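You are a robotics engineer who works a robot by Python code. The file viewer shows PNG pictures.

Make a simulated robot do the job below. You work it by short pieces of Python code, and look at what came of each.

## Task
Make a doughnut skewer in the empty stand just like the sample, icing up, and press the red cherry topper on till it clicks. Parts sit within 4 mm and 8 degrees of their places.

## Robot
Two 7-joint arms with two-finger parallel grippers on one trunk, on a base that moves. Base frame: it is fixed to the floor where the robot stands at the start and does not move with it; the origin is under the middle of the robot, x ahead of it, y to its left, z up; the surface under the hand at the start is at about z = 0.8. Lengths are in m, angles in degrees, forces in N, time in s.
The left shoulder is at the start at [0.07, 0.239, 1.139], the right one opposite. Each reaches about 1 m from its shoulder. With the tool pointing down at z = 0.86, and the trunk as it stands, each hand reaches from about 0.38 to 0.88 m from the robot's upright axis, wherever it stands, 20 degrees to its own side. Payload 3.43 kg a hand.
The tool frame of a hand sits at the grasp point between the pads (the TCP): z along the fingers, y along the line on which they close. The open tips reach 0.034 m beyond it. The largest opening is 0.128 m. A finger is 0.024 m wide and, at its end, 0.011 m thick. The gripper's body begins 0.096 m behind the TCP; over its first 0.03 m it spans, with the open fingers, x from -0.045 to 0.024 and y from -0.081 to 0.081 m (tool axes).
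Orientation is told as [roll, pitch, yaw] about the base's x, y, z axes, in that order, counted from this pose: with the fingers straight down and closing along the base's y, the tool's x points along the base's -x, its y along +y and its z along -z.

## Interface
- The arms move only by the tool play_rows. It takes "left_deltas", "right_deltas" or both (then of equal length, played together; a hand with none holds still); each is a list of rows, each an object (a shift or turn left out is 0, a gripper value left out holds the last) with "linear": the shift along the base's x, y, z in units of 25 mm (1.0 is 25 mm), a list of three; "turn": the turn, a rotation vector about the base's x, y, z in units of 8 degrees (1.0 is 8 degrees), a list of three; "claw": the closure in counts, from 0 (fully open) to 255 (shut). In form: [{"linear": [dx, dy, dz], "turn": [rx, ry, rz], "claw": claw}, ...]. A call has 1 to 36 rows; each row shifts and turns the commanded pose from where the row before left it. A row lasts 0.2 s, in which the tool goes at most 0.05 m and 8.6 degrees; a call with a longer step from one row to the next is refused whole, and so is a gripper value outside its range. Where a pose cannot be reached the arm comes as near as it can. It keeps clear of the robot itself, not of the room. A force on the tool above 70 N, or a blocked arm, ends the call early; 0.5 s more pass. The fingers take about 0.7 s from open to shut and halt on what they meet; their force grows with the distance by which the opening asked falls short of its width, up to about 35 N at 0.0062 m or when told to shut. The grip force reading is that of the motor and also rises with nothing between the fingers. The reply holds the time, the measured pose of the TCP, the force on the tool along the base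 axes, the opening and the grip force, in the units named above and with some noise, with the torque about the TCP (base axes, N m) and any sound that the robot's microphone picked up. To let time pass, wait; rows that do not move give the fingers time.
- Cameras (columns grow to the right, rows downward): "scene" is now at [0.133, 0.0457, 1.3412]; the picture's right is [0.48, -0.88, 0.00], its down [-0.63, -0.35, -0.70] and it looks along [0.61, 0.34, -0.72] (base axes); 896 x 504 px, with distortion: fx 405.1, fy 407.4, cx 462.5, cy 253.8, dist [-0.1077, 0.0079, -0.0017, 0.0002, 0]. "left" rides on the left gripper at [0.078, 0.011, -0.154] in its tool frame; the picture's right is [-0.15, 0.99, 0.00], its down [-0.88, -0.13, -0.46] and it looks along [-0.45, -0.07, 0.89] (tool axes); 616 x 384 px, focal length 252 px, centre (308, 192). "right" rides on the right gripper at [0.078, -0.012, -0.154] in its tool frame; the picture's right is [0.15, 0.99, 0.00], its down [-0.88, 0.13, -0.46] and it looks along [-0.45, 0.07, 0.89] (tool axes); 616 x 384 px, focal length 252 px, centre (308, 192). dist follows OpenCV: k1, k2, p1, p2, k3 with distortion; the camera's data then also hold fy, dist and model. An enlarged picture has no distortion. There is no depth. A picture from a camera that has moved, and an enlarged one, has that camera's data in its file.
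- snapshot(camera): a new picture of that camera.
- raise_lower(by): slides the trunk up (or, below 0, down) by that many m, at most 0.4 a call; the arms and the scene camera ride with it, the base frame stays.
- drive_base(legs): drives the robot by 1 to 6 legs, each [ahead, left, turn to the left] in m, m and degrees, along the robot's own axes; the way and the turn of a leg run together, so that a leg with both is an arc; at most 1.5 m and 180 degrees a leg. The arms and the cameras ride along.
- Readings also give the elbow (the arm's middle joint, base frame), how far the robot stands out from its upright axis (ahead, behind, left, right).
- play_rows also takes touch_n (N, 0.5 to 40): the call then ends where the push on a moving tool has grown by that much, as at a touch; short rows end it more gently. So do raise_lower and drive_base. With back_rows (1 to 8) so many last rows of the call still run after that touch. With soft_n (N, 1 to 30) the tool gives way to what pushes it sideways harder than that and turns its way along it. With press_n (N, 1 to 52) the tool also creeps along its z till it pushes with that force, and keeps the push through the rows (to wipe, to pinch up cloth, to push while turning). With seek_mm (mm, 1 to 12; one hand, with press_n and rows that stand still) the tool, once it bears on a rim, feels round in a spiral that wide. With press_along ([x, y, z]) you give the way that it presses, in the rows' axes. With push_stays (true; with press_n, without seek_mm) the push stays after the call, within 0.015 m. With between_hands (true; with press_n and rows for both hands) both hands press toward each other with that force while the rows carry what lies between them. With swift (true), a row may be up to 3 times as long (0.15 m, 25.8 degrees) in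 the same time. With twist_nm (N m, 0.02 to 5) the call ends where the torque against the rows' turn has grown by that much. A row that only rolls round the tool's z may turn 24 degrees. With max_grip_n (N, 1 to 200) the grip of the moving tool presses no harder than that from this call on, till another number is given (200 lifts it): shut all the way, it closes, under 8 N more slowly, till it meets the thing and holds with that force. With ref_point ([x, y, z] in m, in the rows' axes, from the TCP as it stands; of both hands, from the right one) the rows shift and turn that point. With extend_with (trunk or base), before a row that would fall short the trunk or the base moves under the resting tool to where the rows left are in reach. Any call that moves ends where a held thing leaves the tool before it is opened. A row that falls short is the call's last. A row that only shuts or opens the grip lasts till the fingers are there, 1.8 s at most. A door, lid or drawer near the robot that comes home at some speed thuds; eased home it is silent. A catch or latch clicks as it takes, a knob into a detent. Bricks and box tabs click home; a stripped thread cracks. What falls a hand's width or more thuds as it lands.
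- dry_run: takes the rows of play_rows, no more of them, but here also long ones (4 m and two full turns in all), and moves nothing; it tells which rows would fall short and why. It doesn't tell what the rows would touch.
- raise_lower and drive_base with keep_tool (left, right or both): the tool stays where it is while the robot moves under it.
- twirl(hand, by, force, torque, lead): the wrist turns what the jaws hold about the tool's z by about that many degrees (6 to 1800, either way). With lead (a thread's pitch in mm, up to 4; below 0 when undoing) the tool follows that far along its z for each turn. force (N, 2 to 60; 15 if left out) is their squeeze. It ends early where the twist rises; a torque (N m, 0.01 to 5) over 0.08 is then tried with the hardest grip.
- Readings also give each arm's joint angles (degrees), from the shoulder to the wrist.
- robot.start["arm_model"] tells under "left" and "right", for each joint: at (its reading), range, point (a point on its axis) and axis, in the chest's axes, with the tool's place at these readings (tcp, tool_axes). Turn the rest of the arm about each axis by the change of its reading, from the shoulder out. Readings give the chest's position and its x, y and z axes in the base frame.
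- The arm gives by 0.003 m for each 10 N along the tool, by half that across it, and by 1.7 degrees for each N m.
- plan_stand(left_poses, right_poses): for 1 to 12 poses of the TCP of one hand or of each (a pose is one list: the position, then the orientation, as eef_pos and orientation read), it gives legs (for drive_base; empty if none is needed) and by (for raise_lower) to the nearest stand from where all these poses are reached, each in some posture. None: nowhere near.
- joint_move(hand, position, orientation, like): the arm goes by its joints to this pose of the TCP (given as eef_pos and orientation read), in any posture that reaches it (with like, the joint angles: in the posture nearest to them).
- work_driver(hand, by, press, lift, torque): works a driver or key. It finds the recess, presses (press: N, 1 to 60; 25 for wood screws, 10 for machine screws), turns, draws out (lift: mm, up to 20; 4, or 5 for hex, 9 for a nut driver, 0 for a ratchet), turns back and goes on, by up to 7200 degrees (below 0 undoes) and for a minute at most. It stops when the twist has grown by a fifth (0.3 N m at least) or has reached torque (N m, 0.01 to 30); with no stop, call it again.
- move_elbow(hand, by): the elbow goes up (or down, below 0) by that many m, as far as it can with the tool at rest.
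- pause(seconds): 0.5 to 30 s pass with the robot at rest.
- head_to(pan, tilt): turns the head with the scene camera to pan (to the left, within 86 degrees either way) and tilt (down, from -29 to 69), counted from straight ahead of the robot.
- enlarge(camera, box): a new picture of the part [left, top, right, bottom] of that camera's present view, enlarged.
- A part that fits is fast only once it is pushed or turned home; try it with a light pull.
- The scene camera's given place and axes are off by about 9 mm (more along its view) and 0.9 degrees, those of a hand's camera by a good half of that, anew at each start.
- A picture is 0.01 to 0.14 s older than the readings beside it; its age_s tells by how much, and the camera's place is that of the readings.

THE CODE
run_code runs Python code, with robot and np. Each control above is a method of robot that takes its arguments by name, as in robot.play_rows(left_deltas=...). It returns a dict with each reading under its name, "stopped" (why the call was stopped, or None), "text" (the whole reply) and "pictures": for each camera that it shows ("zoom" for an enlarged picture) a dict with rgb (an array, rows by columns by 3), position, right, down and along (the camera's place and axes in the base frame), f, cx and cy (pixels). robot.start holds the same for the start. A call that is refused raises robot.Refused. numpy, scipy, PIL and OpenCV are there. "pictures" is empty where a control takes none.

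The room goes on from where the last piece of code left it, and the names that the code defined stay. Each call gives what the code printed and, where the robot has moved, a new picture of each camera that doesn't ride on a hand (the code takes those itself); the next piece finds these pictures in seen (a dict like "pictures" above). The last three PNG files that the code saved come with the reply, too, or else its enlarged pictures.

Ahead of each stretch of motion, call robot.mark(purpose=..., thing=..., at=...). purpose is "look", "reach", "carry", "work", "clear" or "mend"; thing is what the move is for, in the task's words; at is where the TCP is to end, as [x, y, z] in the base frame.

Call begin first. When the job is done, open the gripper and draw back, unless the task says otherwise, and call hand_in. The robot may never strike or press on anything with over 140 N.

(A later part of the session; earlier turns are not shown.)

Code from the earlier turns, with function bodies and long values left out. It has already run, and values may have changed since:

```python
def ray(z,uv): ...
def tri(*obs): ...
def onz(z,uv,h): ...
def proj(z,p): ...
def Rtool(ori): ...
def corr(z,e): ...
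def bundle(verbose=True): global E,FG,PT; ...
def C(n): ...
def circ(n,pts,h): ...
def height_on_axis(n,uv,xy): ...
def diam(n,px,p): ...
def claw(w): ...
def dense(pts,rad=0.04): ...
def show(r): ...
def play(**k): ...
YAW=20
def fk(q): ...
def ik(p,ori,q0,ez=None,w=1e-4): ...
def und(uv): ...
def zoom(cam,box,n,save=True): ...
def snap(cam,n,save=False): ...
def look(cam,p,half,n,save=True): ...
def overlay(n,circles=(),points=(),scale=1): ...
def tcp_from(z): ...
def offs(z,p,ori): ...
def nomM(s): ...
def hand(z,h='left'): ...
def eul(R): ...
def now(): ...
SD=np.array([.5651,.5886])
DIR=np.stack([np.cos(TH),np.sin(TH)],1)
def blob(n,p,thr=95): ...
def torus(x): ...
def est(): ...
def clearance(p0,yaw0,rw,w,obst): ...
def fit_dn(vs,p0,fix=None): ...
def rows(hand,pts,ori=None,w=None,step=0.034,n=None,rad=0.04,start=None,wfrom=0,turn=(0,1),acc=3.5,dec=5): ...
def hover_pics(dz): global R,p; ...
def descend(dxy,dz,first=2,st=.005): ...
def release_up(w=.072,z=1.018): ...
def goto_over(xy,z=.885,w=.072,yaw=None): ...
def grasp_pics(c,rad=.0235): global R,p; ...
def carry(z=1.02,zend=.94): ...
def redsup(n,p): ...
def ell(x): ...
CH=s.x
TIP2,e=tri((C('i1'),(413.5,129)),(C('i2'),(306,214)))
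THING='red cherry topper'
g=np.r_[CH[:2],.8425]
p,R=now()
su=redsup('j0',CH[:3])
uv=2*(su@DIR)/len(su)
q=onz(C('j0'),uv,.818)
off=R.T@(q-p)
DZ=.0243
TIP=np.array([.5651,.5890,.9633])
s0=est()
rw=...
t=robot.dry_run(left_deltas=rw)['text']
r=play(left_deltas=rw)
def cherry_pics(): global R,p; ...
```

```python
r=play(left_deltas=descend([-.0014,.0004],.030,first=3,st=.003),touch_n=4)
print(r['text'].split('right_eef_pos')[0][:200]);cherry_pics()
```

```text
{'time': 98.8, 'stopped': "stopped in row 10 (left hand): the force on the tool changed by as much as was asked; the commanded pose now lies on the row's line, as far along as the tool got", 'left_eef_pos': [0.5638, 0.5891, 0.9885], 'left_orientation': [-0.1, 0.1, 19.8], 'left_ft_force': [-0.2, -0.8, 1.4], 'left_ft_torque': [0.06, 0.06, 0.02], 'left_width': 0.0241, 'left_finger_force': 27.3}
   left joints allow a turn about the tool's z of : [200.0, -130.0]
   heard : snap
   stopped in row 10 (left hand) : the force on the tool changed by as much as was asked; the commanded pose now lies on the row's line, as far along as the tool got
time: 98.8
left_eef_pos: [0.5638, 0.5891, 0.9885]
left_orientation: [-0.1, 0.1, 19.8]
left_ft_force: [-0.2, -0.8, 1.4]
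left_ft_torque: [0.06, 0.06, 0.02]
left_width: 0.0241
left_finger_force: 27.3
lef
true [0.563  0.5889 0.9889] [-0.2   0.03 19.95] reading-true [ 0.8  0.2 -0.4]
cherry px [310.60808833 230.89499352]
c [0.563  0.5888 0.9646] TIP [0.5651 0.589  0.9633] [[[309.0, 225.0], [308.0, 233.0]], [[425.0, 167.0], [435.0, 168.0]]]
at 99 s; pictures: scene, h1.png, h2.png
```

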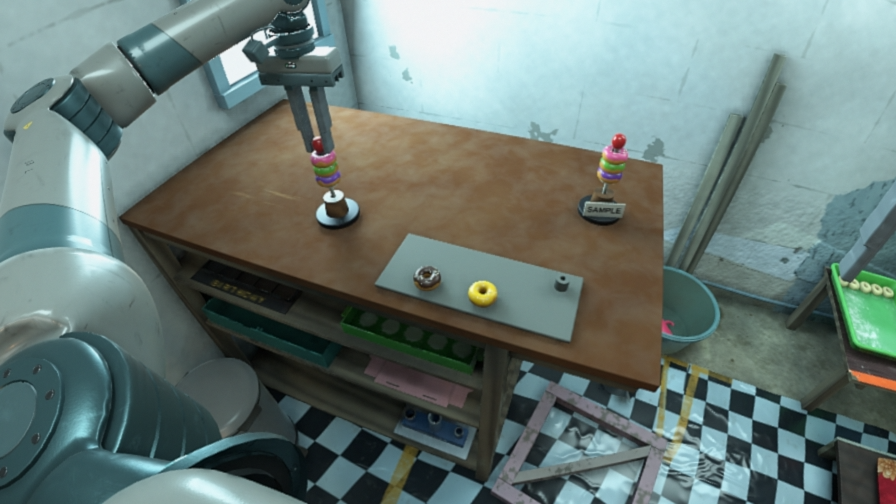

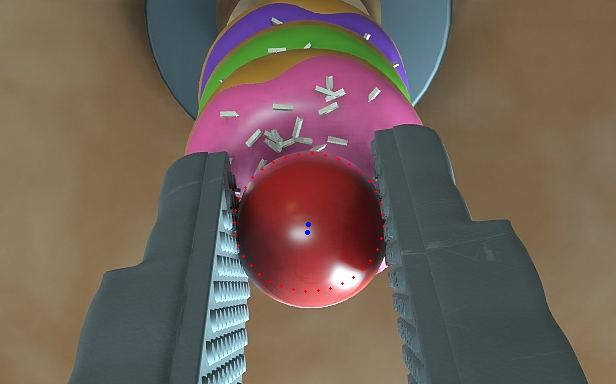

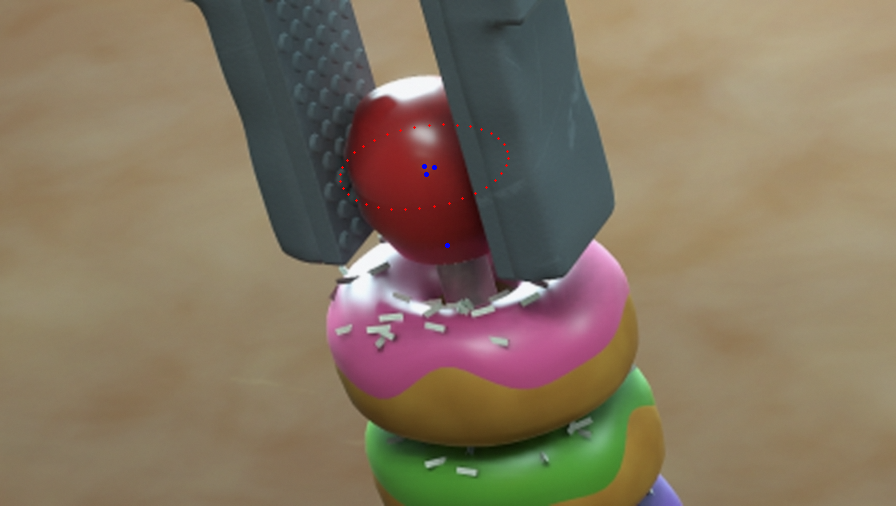

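```python
look('scene',[*TIP[:2],.905],.07,'k0');overlay('k0',[([*SD,.878],.0172),(PT['stand'],.02)],[])
robot.mark(purpose='work',thing='red cherry topper, light pull to check the fit',at=[p[0],p[1],p[2]+.004])
r=play(left_deltas=[{'linear':[.02,0,.08]},{'linear':[0,0,.08]}],touch_n=3)
p,R=now()
look('scene',[*TIP[:2],.905],.07,'k1');overlay('k1',[([*SD,.878],.0172),(PT['stand'],.02)],[])
```

```text
{'time': 100.3, 'stopped': None, 'left_eef_pos': [0.5643, 0.589, 0.9939], 'left_orientation': [-0.1, 0.0, 19.8], 'left_ft_force': [-0.2, 0.3, -0.8], 'left_ft_torque': [0.07, 0.05, 0.0], 'left_width': 0.0241, 'left_finger_force': 28.0}
   left joints allow a turn about the tool's z of : [200.0, -130.0]
true [0.564  0.5892 0.9922] [-0.22 -0.03 19.86] reading-true [ 0.3 -0.2  1.7]
at 100 s; pictures: scene, k0.png, k1.png
```

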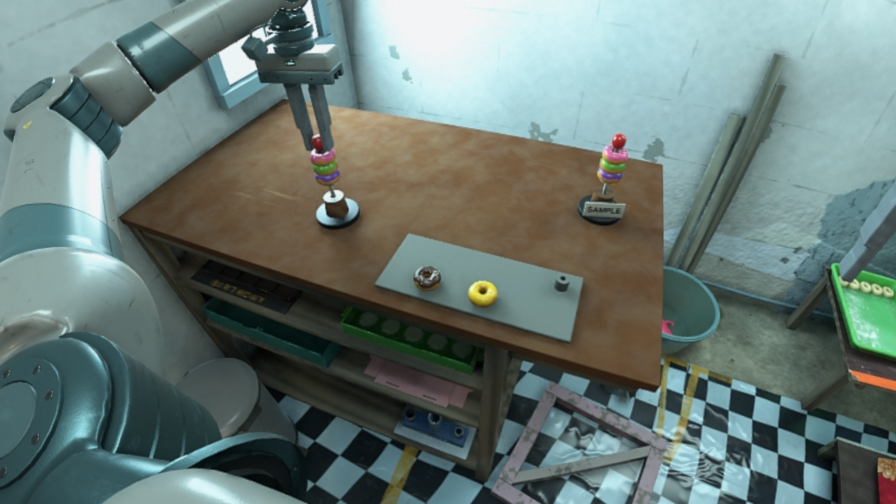

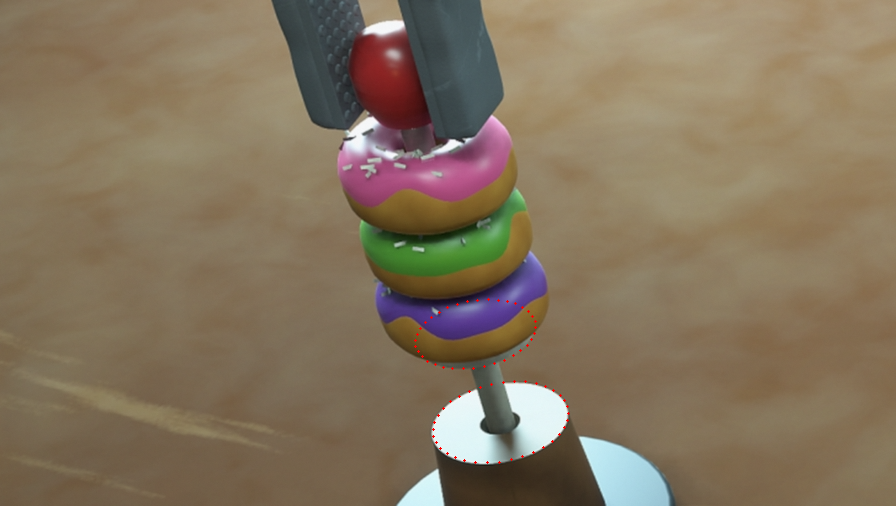

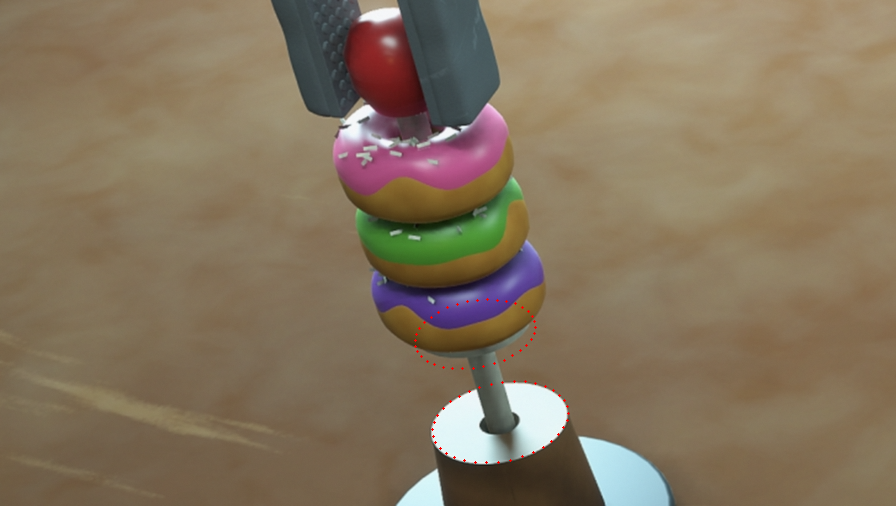

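```python
robot.mark(purpose='work',thing='red cherry topper, press home',at=[p[0],p[1],.987])
r=play(left_deltas=[{'linear':[0,0,-.06]}]*6,touch_n=8)
p,R=now()
look('scene',[*TIP[:2],.905],.07,'k1');overlay('k1',[([*SD,.878],.0172),(PT['stand'],.02)],[])
```

```text
{'time': 102.4, 'stopped': "stopped in row 6 (left hand): the force on the tool changed by as much as was asked; the commanded pose now lies on the row's line, as far along as the tool got", 'left_eef_pos': [0.5636, 0.5884, 0.9885], 'left_orientation': [-0.1, 0.1, 19.8], 'left_ft_force': [-0.8, -0.2, 0.7], 'left_ft_torque': [0.06, 0.05, 0.0], 'left_width': 0.0241, 'left_finger_force': 27.7}
   left joints allow a turn about the tool's z of : [200.0, -130.0]
   stopped in row 6 (left hand) : the force on the tool changed by as much as was asked; the commanded pose now lies on the row's line, as far along as the tool got
true [0.5645 0.5872 0.9895] [-0.07  0.06 19.86] reading-true [-0.9  1.2 -1. ]
at 102 s; pictures: scene, k1.png
```

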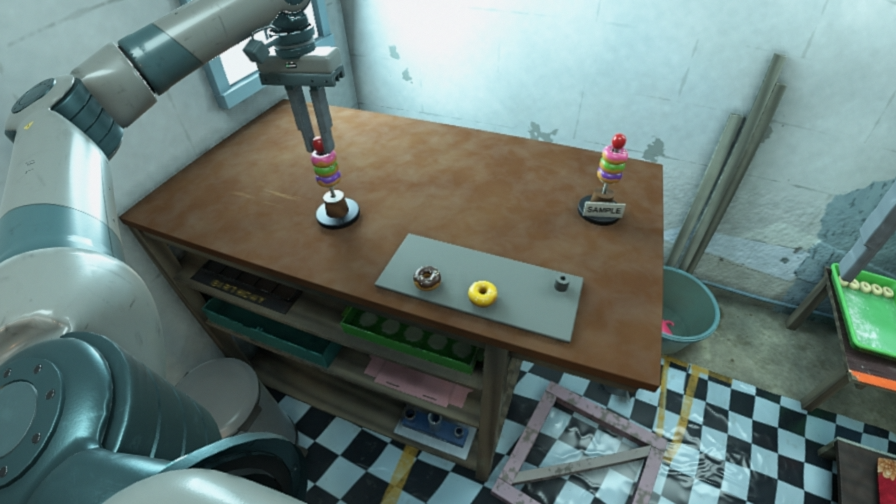

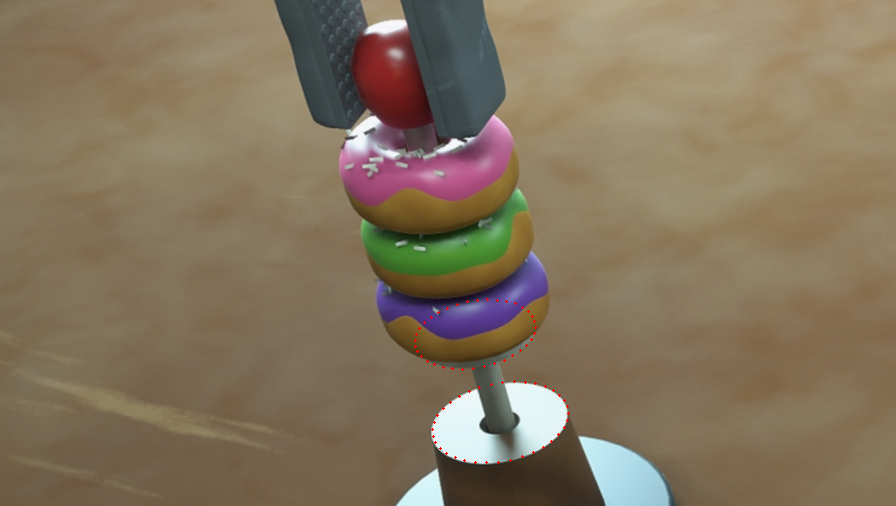

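```python
end=[.52,.575,1.10]
robot.mark(purpose='clear',thing='finished doughnut skewer',at=end)
rw=[{'claw':claw(.06)}]+rows('left',[[p[0],p[1],1.07],end],start=p,w=.128,rad=.025,step=.028,acc=3,dec=3)
t=robot.dry_run(left_deltas=rw)['text'];assert 'every row' in t,t
r=play(left_deltas=rw);p,R=now()
look('scene',[*TIP[:2],.90],.085,'z1');look('scene',[.84,.114,.90],.085,'z2');look('left',[*TIP[:2],.93],.05,'z3')
cen=lambda n,q:2*(redsup(n,np.array(q))@DIR)/len(DIR)
print('cherry',tri((C('z1'),cen('z1',[*TIP[:2],.965])),(C('z3'),cen('z3',[*TIP[:2],.965]))),'stand',np.round(PT['stand'],4))
```

```text
{'time': 104.8, 'stopped': None, 'left_eef_pos': [0.5208, 0.5766, 1.0976], 'left_orientation': [-0.1, -0.1, 19.8], 'left_ft_force': [-0.2, 0.1, -1.0], 'left_ft_torque': [-0.01, -0.01, 0.0], 'left_width': 0.1281, 'left_finger_force': 0.0}
   left joints allow a turn about the tool's z of : [210.0, -130.0]
true [0.5212 0.5758 1.0974] [-0.13 -0.16 19.86] reading-true [-0.4  0.8  0.2]
cherry (array([0.5651, 0.5878, 0.9628]), [0.0003, 0.0003]) stand [0.565  0.5885 0.846 ]
at 105 s; pictures: scene, z1.png, z2.png, z3.png
```

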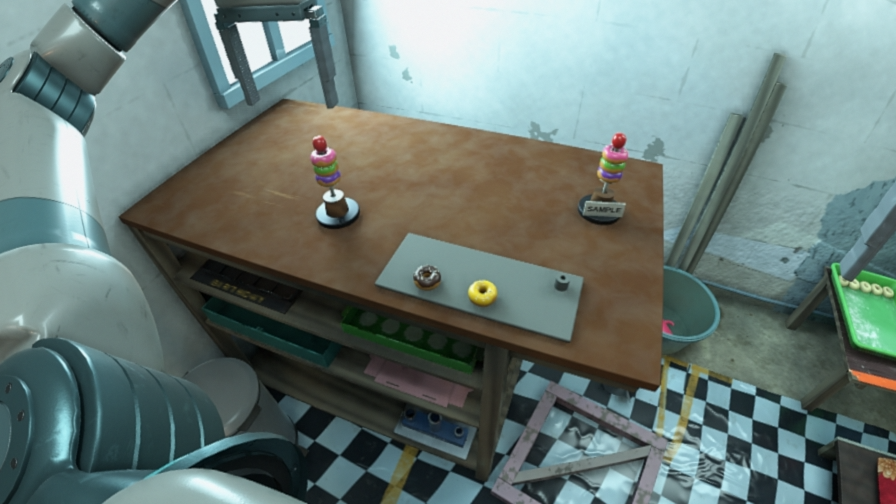

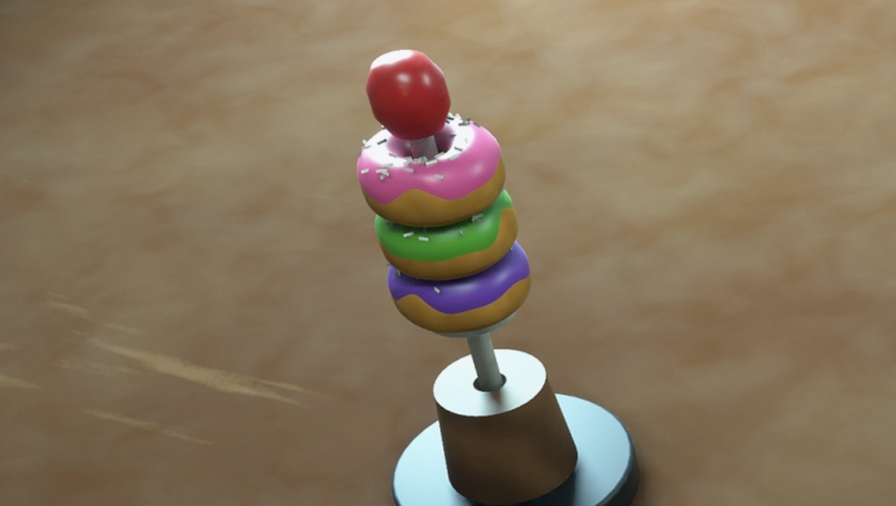

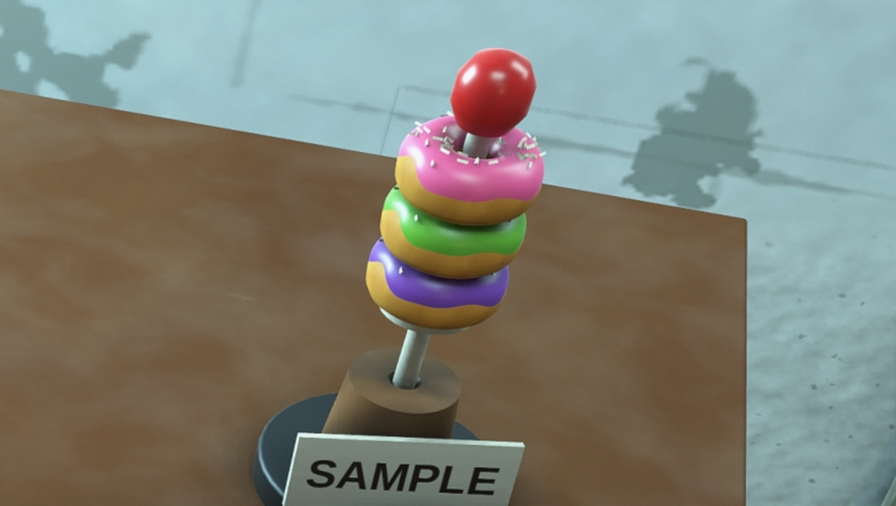

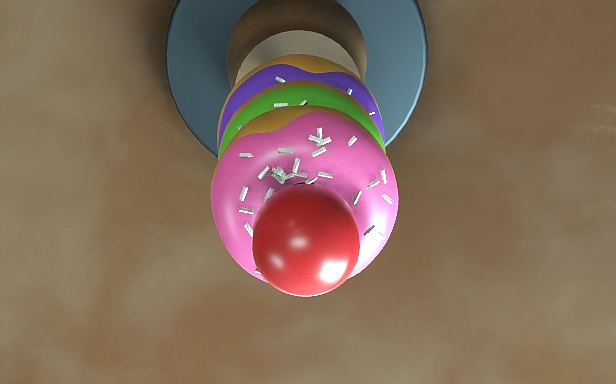

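Request:
hand_in()

```text
Handed in.
```

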